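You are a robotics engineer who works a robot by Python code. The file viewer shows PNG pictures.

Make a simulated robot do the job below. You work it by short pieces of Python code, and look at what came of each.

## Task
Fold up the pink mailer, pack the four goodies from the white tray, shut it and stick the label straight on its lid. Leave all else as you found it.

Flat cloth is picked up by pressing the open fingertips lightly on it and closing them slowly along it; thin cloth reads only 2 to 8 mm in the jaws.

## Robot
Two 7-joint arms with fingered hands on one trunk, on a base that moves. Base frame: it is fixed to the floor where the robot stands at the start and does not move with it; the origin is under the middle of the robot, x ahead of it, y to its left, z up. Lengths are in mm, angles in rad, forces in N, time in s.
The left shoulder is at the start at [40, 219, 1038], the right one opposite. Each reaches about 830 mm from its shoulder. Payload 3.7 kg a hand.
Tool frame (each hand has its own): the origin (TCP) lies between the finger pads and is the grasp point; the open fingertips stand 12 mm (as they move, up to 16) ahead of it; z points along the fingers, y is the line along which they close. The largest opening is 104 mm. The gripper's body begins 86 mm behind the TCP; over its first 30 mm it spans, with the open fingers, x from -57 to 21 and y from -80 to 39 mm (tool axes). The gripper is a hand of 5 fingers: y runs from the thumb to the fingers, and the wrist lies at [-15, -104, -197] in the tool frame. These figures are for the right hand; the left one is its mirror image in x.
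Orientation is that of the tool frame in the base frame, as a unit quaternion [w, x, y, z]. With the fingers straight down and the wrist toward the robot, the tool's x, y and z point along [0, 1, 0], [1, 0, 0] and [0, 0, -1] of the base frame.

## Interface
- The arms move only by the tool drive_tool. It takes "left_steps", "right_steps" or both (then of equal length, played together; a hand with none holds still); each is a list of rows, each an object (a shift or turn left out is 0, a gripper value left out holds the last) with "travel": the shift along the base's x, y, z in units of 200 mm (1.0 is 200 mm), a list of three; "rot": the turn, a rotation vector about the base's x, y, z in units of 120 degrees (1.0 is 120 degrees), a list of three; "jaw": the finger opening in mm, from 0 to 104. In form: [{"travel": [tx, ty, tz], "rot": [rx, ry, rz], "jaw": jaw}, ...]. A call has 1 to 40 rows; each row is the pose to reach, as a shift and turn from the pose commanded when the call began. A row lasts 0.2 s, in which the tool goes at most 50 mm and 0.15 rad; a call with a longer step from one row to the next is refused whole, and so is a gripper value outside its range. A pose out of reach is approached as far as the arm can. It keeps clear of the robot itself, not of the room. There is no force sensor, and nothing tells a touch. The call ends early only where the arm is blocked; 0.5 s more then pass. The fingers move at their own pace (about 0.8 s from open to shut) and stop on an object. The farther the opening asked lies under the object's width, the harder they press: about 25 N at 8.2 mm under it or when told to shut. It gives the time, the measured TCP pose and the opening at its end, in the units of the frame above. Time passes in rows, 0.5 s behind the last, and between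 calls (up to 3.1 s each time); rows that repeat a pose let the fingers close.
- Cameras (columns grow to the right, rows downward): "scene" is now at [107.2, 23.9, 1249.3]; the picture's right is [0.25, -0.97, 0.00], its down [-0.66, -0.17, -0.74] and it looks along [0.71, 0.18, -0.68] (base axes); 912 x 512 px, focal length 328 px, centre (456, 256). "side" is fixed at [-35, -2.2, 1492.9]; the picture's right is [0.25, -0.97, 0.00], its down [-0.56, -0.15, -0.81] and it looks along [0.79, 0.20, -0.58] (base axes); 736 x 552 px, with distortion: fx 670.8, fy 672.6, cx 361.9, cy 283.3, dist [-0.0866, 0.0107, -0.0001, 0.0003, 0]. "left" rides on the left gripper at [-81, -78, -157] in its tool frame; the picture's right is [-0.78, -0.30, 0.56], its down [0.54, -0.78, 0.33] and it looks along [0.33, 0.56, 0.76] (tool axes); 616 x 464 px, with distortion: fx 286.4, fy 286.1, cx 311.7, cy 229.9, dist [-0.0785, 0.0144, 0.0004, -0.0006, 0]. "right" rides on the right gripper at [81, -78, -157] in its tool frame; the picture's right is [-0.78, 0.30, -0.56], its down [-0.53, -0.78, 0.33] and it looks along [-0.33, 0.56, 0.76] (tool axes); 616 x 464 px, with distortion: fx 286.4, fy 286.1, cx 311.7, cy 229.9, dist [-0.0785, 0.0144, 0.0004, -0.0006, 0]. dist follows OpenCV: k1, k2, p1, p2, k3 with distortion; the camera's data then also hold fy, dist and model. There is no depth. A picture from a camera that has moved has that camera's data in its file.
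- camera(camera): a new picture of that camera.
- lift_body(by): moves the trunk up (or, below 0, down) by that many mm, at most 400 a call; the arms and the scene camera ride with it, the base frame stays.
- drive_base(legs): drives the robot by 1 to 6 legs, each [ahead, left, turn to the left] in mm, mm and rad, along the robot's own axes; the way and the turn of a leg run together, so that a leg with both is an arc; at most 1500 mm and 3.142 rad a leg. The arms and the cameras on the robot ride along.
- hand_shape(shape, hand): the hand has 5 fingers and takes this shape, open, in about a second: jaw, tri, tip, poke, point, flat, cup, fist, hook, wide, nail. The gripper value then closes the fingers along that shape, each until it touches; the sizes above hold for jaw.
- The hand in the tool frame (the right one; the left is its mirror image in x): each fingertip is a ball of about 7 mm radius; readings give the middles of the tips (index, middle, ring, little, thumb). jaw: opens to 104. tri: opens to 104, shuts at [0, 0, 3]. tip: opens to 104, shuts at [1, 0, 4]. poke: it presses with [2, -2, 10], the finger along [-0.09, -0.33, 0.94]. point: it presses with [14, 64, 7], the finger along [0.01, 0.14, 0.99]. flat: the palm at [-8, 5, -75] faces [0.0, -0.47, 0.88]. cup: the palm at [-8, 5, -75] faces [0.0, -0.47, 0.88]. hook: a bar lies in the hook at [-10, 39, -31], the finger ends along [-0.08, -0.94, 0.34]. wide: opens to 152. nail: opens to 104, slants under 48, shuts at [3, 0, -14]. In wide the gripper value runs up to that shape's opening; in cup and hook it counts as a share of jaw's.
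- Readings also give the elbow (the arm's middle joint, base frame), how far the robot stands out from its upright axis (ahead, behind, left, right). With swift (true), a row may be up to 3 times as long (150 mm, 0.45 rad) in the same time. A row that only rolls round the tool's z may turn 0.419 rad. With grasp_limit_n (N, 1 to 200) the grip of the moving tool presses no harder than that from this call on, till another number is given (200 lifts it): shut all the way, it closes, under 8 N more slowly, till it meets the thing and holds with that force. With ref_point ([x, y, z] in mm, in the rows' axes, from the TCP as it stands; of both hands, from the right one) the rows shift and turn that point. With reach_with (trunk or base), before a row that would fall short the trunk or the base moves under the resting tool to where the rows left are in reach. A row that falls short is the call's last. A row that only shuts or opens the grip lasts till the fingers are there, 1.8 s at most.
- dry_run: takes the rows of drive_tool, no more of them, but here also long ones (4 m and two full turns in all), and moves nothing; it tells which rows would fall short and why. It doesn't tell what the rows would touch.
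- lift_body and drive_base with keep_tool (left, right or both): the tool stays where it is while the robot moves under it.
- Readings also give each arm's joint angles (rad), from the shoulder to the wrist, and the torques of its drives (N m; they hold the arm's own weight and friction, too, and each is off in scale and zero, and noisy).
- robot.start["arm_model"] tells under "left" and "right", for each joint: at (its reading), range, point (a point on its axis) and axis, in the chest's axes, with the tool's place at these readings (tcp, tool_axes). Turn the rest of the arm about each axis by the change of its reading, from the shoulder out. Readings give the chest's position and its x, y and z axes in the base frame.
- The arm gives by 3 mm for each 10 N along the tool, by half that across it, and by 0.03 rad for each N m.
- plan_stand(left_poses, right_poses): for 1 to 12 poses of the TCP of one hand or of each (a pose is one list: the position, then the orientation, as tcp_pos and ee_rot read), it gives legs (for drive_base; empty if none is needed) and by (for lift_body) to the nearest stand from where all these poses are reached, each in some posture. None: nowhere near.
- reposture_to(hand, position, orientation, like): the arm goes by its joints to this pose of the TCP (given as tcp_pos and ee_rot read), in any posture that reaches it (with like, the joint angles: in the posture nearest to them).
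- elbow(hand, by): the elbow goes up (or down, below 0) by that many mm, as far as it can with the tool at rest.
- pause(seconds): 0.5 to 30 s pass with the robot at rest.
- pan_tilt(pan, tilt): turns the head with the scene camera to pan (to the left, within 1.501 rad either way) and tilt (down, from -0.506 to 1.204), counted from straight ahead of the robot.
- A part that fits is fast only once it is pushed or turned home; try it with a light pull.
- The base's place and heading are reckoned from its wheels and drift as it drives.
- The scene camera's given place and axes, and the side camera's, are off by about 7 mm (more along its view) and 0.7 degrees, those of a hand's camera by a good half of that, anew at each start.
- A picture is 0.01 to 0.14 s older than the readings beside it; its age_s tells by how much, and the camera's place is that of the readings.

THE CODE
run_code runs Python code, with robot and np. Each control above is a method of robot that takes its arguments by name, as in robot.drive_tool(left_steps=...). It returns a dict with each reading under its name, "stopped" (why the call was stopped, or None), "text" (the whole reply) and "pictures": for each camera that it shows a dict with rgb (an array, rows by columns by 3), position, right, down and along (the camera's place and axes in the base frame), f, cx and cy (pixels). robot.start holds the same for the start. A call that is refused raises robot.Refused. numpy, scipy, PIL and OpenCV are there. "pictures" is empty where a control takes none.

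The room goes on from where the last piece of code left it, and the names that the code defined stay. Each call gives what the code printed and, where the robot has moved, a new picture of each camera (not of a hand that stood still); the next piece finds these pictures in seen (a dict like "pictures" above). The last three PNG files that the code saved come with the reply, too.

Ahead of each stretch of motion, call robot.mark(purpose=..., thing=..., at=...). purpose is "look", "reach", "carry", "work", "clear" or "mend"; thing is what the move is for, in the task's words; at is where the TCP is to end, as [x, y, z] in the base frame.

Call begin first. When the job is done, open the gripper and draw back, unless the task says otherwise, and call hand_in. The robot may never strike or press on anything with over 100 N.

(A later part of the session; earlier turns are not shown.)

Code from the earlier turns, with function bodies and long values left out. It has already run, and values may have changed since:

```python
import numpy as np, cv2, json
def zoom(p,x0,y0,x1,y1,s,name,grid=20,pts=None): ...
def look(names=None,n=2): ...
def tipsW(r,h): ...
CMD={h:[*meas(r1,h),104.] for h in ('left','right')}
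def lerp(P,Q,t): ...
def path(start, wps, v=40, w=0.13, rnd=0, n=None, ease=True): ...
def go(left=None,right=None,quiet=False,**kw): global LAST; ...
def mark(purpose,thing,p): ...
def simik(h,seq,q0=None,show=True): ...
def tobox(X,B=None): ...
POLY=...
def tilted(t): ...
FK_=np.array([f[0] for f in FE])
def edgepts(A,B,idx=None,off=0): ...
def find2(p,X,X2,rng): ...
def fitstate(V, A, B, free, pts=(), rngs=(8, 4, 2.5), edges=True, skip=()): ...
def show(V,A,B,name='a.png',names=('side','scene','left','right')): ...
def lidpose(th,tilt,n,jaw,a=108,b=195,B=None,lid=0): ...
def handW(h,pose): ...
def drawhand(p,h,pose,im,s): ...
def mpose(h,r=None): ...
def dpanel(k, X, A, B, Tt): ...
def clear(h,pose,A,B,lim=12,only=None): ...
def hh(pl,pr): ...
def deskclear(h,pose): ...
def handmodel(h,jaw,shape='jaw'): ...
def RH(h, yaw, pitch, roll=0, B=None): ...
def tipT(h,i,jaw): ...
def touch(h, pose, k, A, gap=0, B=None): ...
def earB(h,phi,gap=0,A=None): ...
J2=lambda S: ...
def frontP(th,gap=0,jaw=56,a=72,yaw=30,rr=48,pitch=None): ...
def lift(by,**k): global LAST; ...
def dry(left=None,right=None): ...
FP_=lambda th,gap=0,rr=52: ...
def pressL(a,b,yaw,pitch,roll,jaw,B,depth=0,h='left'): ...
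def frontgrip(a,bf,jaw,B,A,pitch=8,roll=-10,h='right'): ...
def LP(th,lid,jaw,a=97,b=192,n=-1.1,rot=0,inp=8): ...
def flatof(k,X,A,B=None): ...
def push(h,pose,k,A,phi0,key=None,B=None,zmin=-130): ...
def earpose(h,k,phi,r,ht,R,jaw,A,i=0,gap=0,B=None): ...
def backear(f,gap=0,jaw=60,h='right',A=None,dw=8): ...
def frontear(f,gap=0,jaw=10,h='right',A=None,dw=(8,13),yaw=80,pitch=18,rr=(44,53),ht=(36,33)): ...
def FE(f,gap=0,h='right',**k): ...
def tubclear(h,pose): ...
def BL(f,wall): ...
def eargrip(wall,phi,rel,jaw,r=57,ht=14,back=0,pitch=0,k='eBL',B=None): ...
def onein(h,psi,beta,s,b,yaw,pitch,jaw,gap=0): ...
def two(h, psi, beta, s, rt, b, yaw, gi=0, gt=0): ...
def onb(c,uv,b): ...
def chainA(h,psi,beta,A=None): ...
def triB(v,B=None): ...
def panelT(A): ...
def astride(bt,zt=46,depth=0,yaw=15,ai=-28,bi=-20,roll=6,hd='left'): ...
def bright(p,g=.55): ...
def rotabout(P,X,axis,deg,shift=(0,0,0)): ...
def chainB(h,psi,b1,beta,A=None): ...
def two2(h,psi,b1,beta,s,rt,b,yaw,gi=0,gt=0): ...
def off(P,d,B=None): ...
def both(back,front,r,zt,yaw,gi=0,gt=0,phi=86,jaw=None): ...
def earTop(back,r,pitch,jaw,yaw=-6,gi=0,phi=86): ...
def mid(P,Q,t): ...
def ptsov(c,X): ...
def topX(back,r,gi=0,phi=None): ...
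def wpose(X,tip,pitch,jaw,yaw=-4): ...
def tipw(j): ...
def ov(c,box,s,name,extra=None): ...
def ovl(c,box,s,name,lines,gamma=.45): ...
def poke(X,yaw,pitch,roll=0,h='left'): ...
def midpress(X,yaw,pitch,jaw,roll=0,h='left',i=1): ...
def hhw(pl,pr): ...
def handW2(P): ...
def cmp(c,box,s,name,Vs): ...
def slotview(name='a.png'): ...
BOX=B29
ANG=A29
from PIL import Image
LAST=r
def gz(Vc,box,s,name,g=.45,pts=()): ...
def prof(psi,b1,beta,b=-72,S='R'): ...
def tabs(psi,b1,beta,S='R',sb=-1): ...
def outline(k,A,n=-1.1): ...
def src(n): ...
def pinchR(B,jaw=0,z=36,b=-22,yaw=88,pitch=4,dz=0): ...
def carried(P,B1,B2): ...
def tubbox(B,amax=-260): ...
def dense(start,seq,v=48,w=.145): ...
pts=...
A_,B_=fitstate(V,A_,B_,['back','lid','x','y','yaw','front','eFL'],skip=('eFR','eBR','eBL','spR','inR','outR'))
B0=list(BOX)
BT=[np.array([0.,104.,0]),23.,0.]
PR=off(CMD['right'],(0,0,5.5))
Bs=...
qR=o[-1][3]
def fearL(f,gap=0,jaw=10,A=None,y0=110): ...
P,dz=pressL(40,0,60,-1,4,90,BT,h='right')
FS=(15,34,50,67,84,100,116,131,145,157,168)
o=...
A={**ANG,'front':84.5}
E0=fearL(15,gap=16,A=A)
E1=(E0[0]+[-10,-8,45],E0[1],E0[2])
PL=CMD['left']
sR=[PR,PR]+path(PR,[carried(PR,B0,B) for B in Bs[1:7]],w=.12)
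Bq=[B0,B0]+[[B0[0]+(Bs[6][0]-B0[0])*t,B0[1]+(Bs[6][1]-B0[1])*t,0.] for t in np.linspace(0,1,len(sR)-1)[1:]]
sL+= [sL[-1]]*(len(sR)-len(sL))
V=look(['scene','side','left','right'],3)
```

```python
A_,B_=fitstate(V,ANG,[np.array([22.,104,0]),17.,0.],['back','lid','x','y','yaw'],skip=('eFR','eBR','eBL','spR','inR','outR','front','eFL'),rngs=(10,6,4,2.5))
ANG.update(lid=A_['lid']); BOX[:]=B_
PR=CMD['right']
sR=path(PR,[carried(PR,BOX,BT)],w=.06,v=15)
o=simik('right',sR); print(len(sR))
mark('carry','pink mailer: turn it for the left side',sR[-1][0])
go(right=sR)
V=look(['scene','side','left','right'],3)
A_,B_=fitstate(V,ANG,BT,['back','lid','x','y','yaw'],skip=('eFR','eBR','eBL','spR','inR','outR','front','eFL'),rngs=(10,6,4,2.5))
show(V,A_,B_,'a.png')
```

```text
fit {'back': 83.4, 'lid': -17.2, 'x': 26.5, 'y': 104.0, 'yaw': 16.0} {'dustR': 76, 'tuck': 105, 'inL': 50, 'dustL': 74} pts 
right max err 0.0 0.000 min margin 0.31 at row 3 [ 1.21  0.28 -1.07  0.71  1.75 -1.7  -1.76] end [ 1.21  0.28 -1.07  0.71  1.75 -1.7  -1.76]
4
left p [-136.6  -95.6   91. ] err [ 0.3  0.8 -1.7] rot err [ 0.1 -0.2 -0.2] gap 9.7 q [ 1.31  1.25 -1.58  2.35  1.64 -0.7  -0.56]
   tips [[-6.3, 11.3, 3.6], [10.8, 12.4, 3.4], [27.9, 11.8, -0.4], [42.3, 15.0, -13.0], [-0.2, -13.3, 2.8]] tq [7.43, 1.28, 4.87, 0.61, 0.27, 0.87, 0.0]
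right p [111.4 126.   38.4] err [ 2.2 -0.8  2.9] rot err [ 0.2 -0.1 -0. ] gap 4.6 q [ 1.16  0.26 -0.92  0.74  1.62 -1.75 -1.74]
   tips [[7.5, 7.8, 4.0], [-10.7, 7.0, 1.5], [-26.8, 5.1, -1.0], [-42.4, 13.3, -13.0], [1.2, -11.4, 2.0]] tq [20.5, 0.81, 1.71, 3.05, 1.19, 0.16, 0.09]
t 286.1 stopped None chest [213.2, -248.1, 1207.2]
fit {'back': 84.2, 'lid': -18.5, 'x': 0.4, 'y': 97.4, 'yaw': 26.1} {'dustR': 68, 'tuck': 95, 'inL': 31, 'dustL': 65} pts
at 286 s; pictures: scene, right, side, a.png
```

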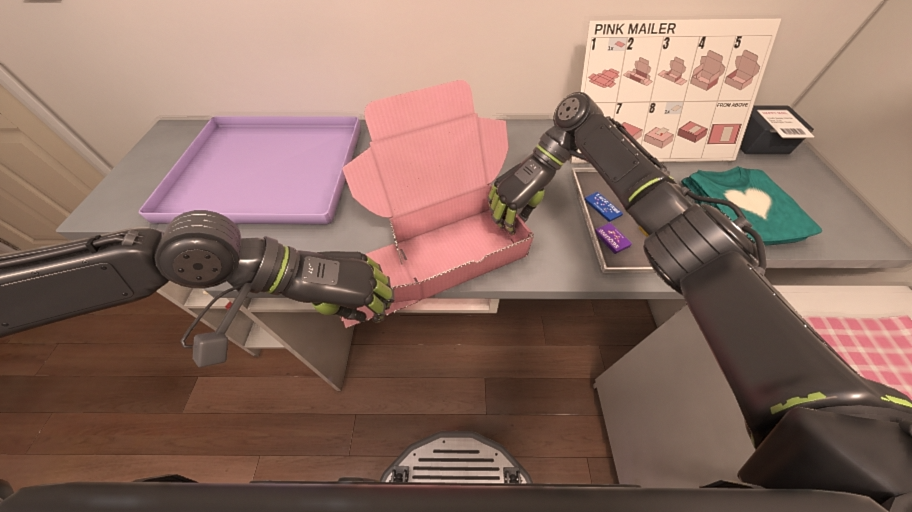

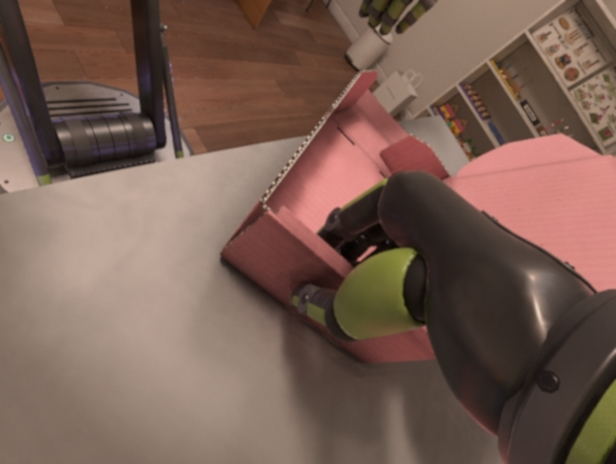

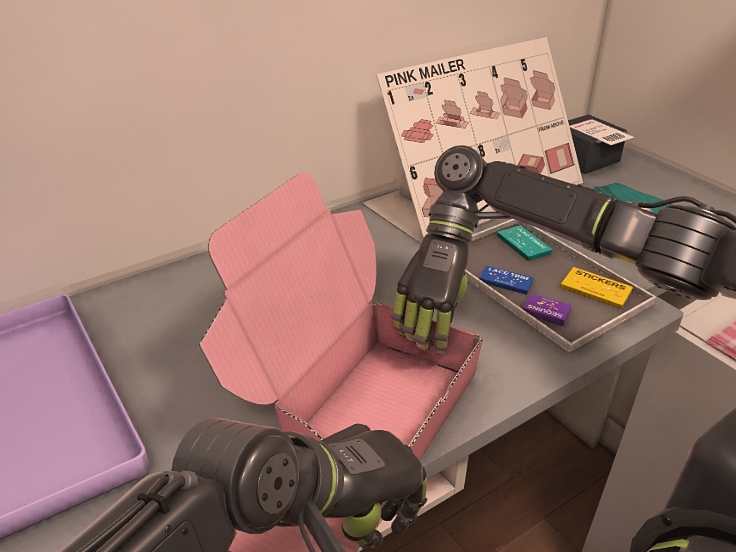

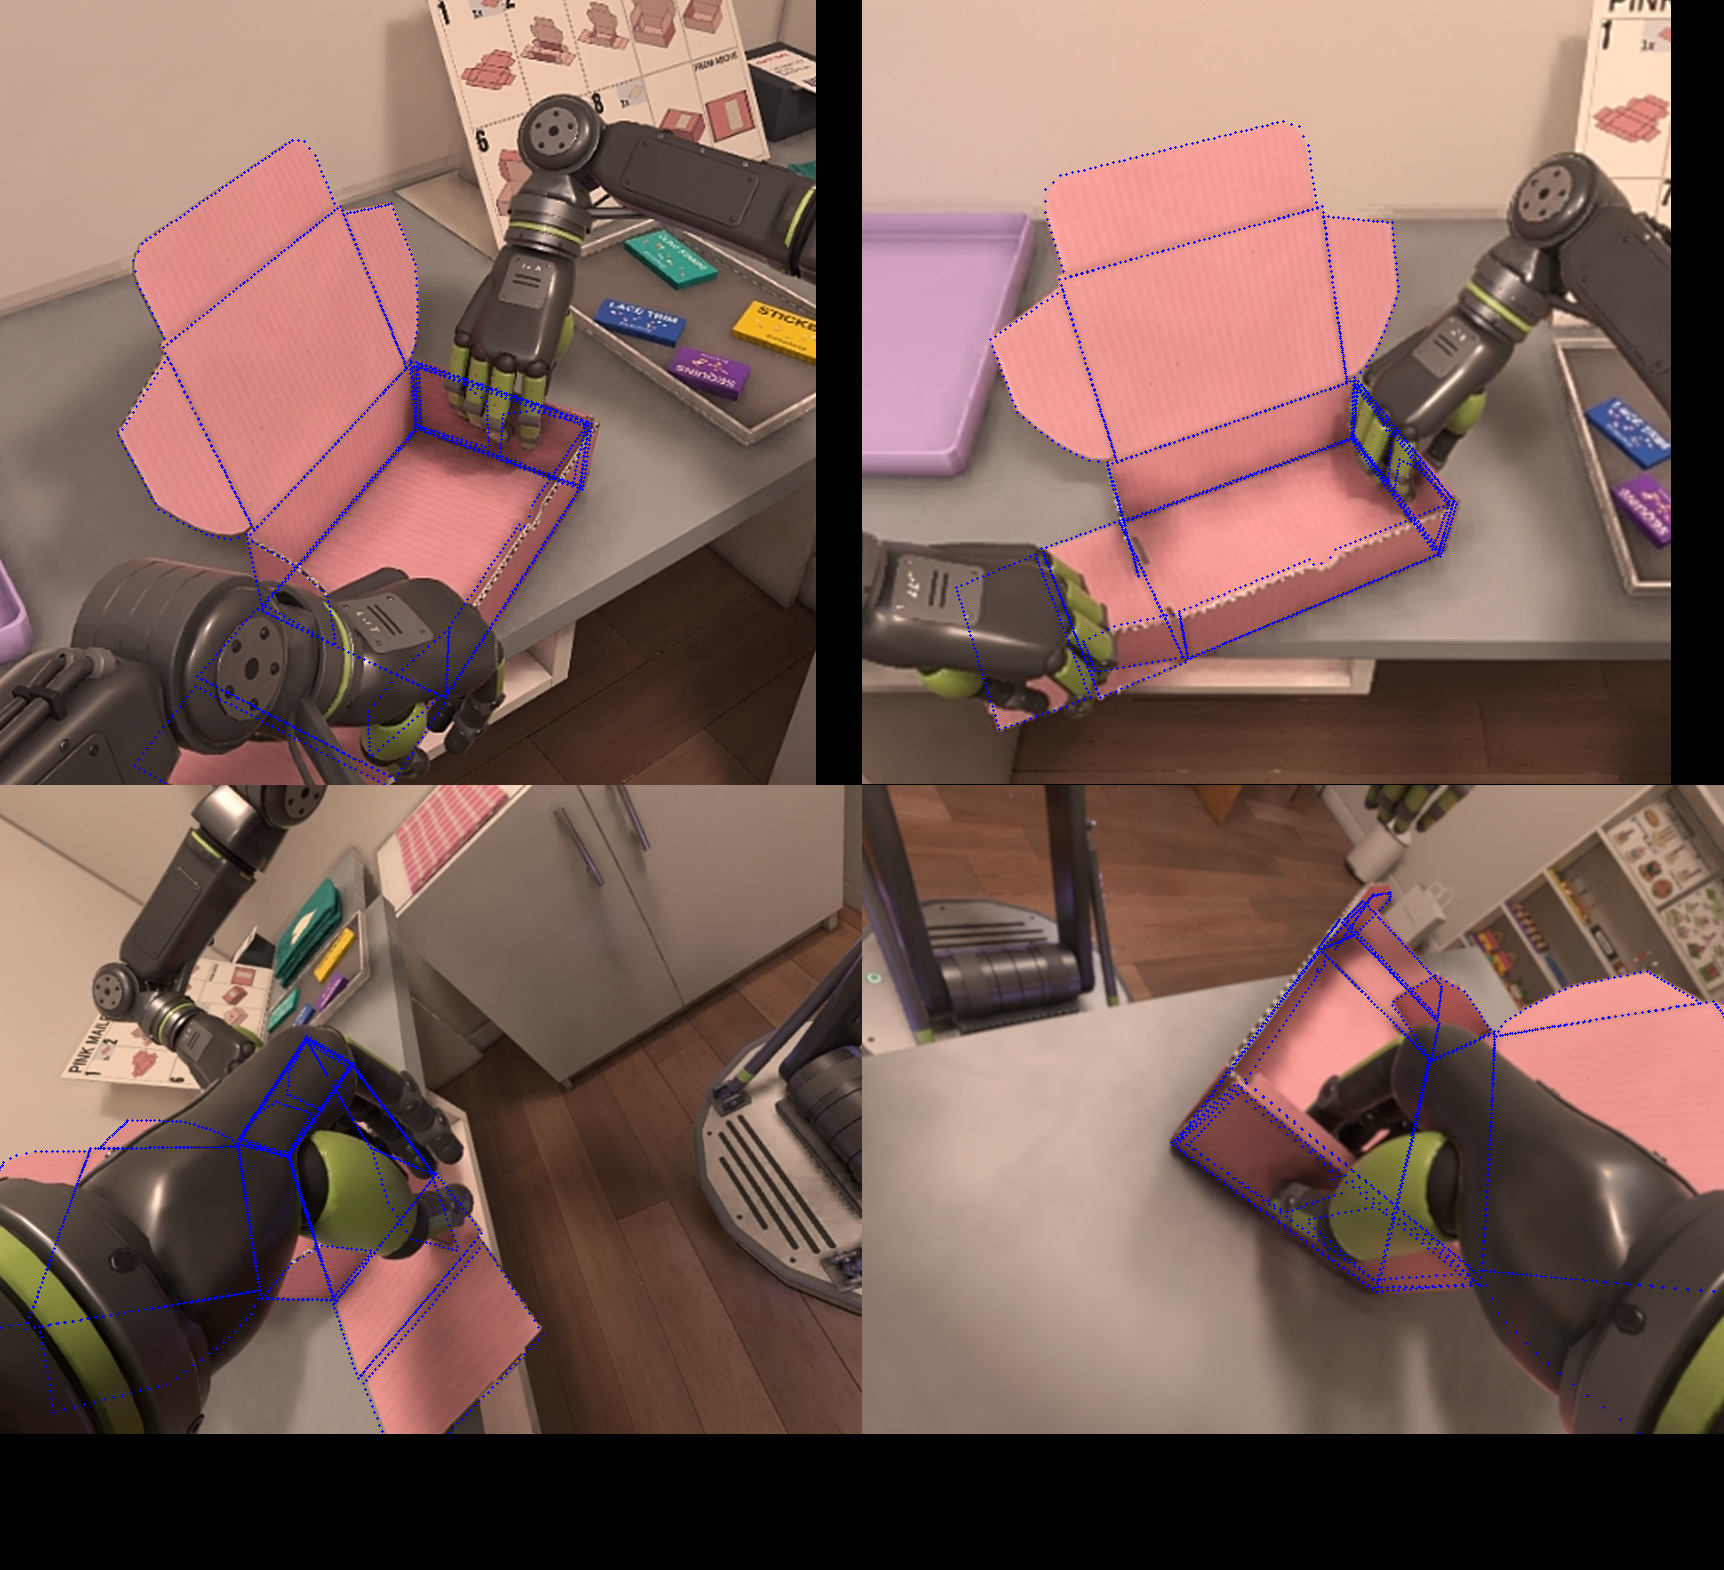

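```python
ANG.update(lid=A_['lid'],front=85,back=84.3); BOX[:]=B_
PR=CMD['right']
B1=[BOX[0]+[0,12,0],BOX[1],0.]
P1=carried(PR,BOX,B1); BOX[:]=B1
P2=(P1[0],P1[1],28); P3=off(P2,(-2,0,52))
FP,dz=pressL(36,-11,62,-2,2,88,BOX,h='right'); print(dz,clear('right',FP,ANG,BOX,lim=20))
P4=off((FP[0],lerp(P3,FP,.8)[1],80),(14,0,80)); P5=off(FP,(0,0,30))
FPd=off(FP,(0,0,-10))
sR=[lerp(PR,P1,.5),P1,P1,P2,P2]+path(P2,[(*P3,30),P4,P5,(*FP,16)],rnd=1,v=35)+[lerp(FP,FPd,.6),FPd]
print(len(sR),[min([v[0] for v in clear('right',p,ANG,BOX,14).values()]+[14]) for p in sR])
o=simik('right',sR); dry(right=sR)
mark('reach','pink mailer: pin its floor',FPd[0])
go(right=sR)
V=look(['scene','side','left','right'],3)
A_,B_=fitstate(V,ANG,BOX,['back','lid','x','y','yaw'],skip=('eFR','eBR','eBL','spR','inR','outR','front','eFL'),rngs=(10,6,4,2.5))
show(V,A_,B_,'a.png'); print(tobox(tipsW(LAST,'right'),B_).round(1))
```

```text
[ 0.   0.6  5.1 17.6  4.8] {'base': (0.1, (6, 51, 4)), 'back': (17.5, (-43, 53, -16)), 'inR': (19.7, (0, -51, 3))}
17 [-8.0, -6.5, -6.5, 7.3, 7.3, 6.8, 6.1, 9.6, 10.2, 12.0, 13.5, 14, 14, 7.9, 0.1, -5.9, -7.3]
right max err 0.0 0.000 min margin 0.27 at row 0 [ 1.2   0.23 -0.97  0.64  1.65 -1.74 -1.79] end [ 1.08  0.41 -1.19  1.27  1.52 -1.14 -0.88]
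17 rows: every row is in reach
left p [-136.1  -96.1   92. ] err [ 0.8  0.3 -0.7] rot err [ 0.2 -0.3 -0.2] gap 9.7 q [ 1.31  1.25 -1.58  2.35  1.65 -0.7  -0.56]
   tips [[-6.3, 11.3, 3.6], [10.8, 12.4, 3.4], [27.9, 11.8, -0.4], [42.3, 15.0, -13.0], [-0.2, -13.3, 2.8]] tq [7.06, 0.91, 4.81, 0.77, 0.32, 0.79, 0.01]
right p [ 40.1 117.2  12.3] err [2.5 1.9 8.7] rot err [0.1 0.4 0.2] gap 88.4 q [ 0.98  0.37 -0.96  1.27  1.38 -1.28 -0.9 ]
   tips [[5.5, 50.5, 4.7], [-10.4, 51.2, 4.2], [-28.0, 51.7, 0.2], [-43.2, 52.9, -16.4], [-0.1, -53.1, 3.3]] tq [12.34, -1.4, 0.69, 1.64, 0.09, 0.69, 0.05]
t 291.2 stopped None chest [212.7, -249.0, 1206.4]
Traceback (most recent call last):
  File "code212", line 15, in <module>
    A_,B_=fitstate(V,ANG,BOX,['back','lid','x','y','yaw'],skip=('eFR','eBR','eBL','spR','inR','outR','front','eFL'),rngs=(10,6,4,2.5))
          ~~~~~~~~^^^^^^^^^^^^^^^^^^^^^^^^^^^^^^^^^^^^^^^^^^^^^^^^^^^^^^^^^^^^^^^^^^^^^^^^^^^^^^^^^^^^^^^^^^^^^^^^^^^^^^^^^^^^^^^^^^^^
  File "code40", line 47, in fitstate
    A_,B_=un(x); X=edgepts(A_,B_);X2=edgepts(A_,B_,off=1); E={c:find2(V[c],X,X2,rng) for c in V}
                   ~~~~~~~^^^^^^^
  File "code40", line 16, in edgepts
    for k in set(FK_): m=FK_==k; X[m]=fold(k,FP[m]+FN[m]*off,A,n=-.2,Tt=Tt)
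                                             ~~^^^
TypeError: only integer scalar arrays can be converted to a scalar index
at 291 s; pictures: scene, right, side
```

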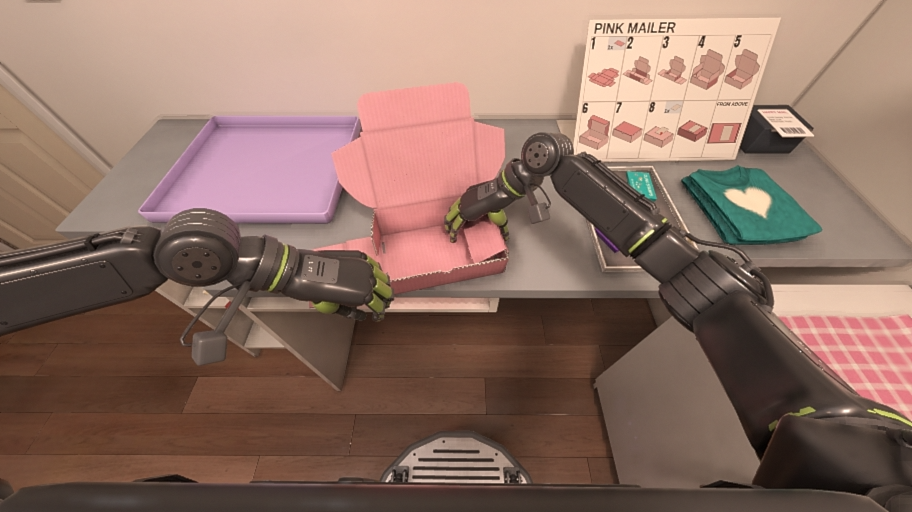

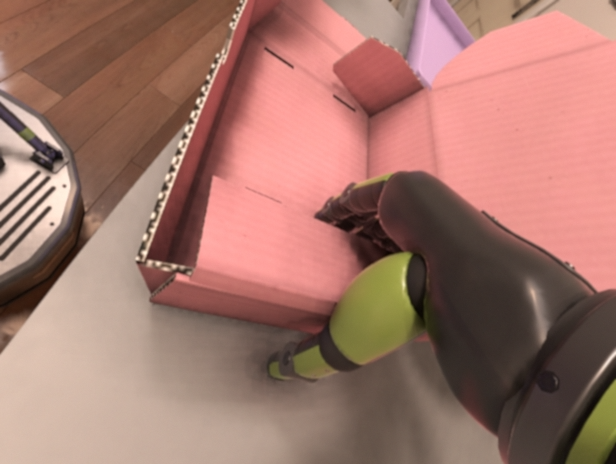

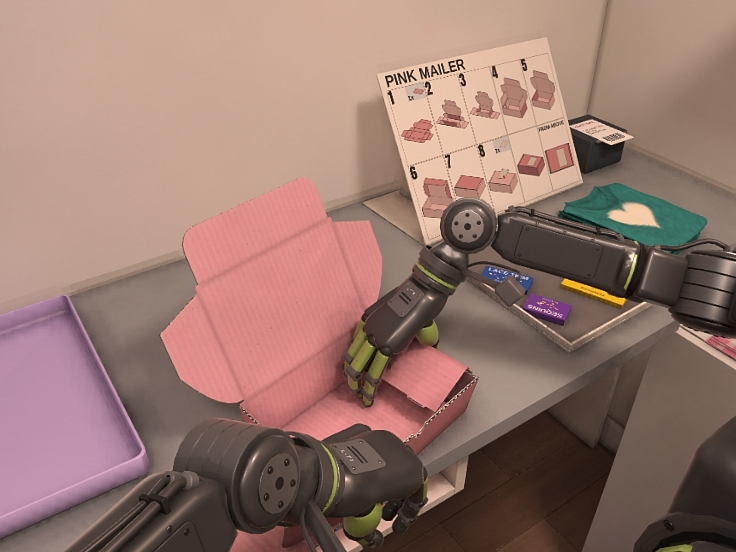

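```python
FP=np.array([f[1] for f in FE])
V=look(['scene','side','left','right'],6)
zoom(V['side'],330,300,500,460,6,'a.png',10)
zoom(V['right'],120,0,440,360,3,'b.png',20)
zoom(V['scene'],420,190,530,300,8,'c.png',10)
```

```text
Traceback (most recent call last):
  File "code214", line 1, in <module>
    FP=np.array([f[1] for f in FE])
                               ^^
TypeError: 'function' object is not iterable
at 291 s; pictures: none, as the robot has not moved
```

```python
t=src('code40'); i0=t.index('FE=[]'); i1=t.index('def edgepts'); _FEf=FE
exec(t[i0:i1]); print(FP.shape,len(FK_))
V=look(['scene','side','left','right'],6)
zoom(V['side'],330,300,500,460,6,'a.png',10)
zoom(V['right'],120,0,440,360,3,'b.png',20)
zoom(V['scene'],420,190,530,300,8,'c.png',10)
```

```text
(274, 2) 274
at 291 s; pictures: a.png, b.png, c.png
```

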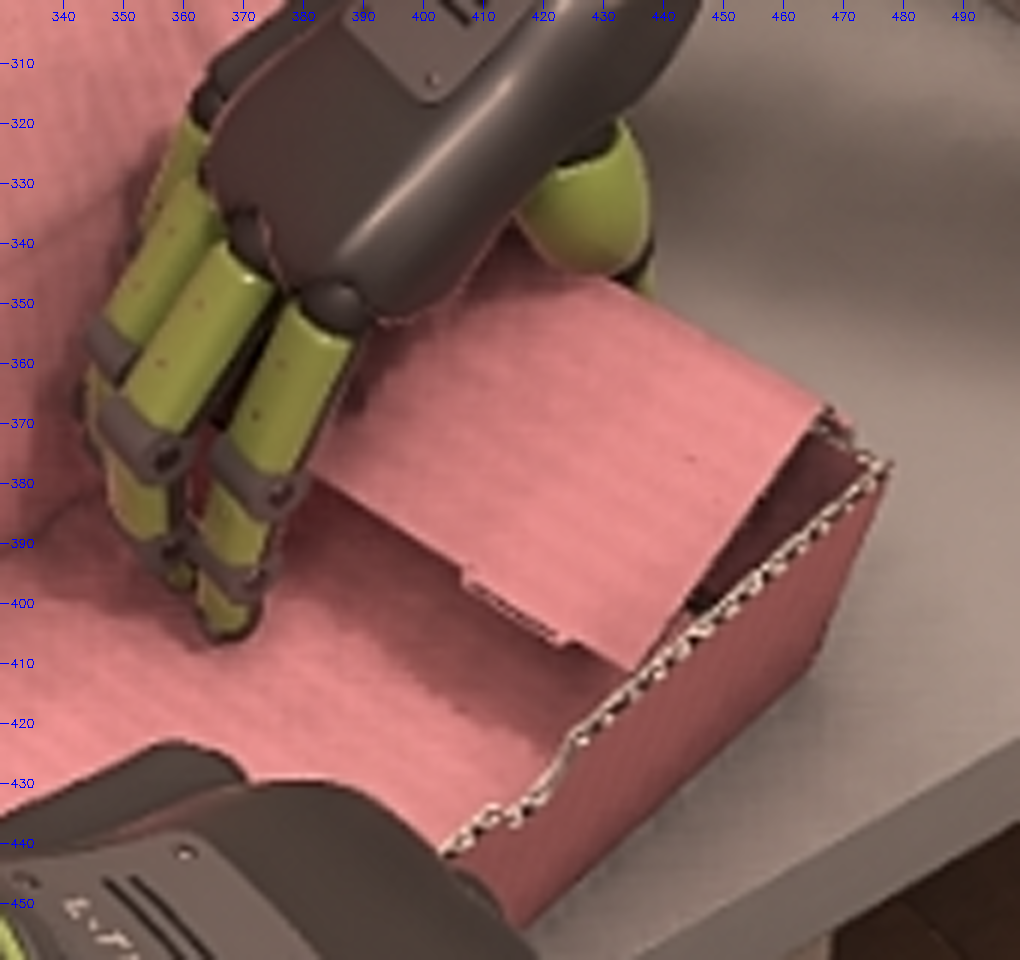

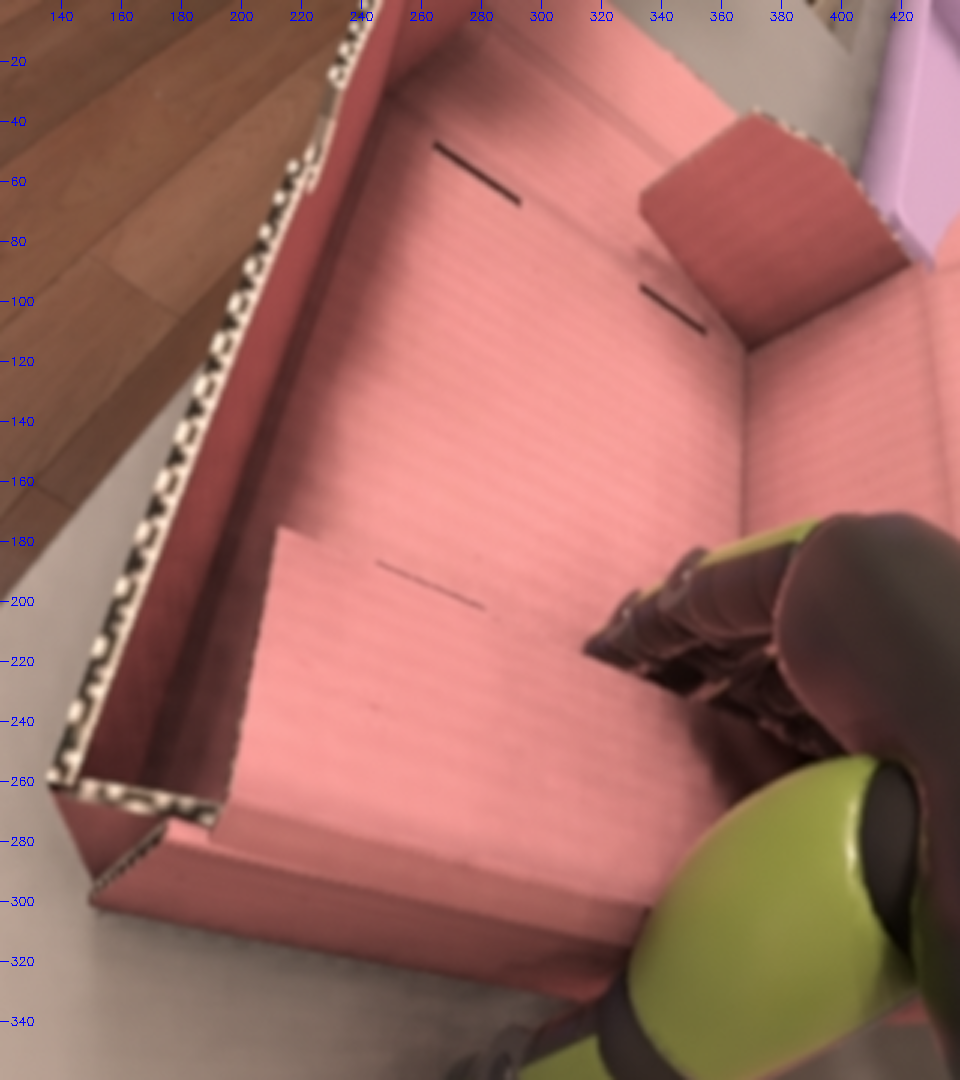

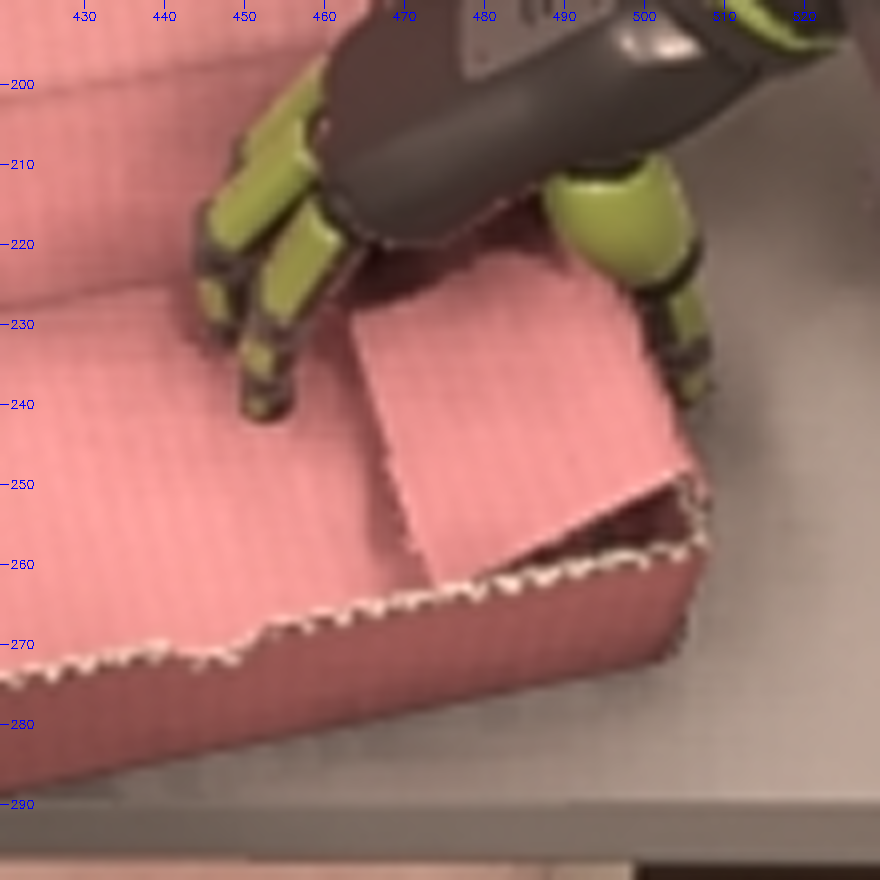

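```python
V=look(['scene','side','left','right'],14)
a=gz(V['side'],(400,388,432,414),20,None,g=1.5); b=gz(V['right'],(236,176,300,216),10,None,g=3)
c=gz(V['scene'],(460,240,480,266),20,None,g=1.5)
H=max(x.shape[0] for x in (a,b,c))
Image.fromarray(np.hstack([np.pad(x,((0,H-x.shape[0]),(0,0),(0,0))) for x in (a,b,c)])).save('a.png')
pts=[('right','inR',(256.5,-68),(212.5,175)),('right','outR',(183.2,-75.5),(175.5,273)),('right','front',(112.5,-141),(137,261)),('side','inR',(256.5,-68),(435,411)),('side','front',(112.5,-141),(477,377)),('scene','front',(112.5,-141),(507,257)),('right','base',(115,-75),(150,299)),('scene','base',(115,-75),(504,271)),('right','base',(-109.5,-54),(264,48)),('right','base',(-109.5,24),(333,95)),('right','base',(-112.5,74),(369,116)),('side','inR',(189.7,-72),(467,367)),('right','inR',(189.7,-72),(196,266))]
A_,B_=fitstate(V,{**chainB('right',88,60,115),'front':78},[np.array([-50.,90,0]),14.,0.],['x','y','yaw','outR','inR','dR','front'],pts=pts,edges=False)
A_,B_=fitstate(V,A_,B_,['x','y','yaw','outR','inR','dR','front','back','lid'],pts=pts,skip=('eFR','eBR','eBL','spR','inR','outR','front','eFL'),rngs=(10,6,4,2.5))
show(V,A_,B_,'b.png'); print(tobox(tipsW(LAST,'right'),B_).round(1))
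```

```text
fit {'x': -40.5, 'y': 85.4, 'yaw': 13.6, 'outR': 90.6, 'inR': 122.4, 'dR': -30.4, 'front': 78.1} {} pts [ 0.9  0.3  1.9  0.3  0.6 -0.2 -0.4  1.1  1.4  0.3  2.1  0.7  0.3 -0.9
  0.   0.6 -0.4  0.4 -1.2  0.  -1.8  2.   0.7  0.3 -1.9 -0.1]
fit {'x': -40.3, 'y': 85.8, 'yaw': 13.4, 'outR': 90.7, 'inR': 122.1, 'dR': -31.9, 'front': 77.9, 'back': 79.0, 'lid': -15.1} {'dustR': 64, 'tuck': 90, 'inL': 8, 'dustL': 53} pts [ 1.6  0.2  2.2 -0.   0.3 -0.4 -0.6  0.9  1.4  0.4  2.1  0.7  0.4 -0.9
  0.   0.6  0.2  0.8 -0.7  0.6 -1.4  2.6  0.7  0.2 -1.6  0. ]
[[ 35.5  19.9   6. ]
 [ 38.9  35.4   7. ]
 [ 42.9  52.4  11.6]
 [ 45.1  66.9  28.7]
 [136.9  -1.8  10.5]]
at 291 s; pictures: a.png, b.png
```

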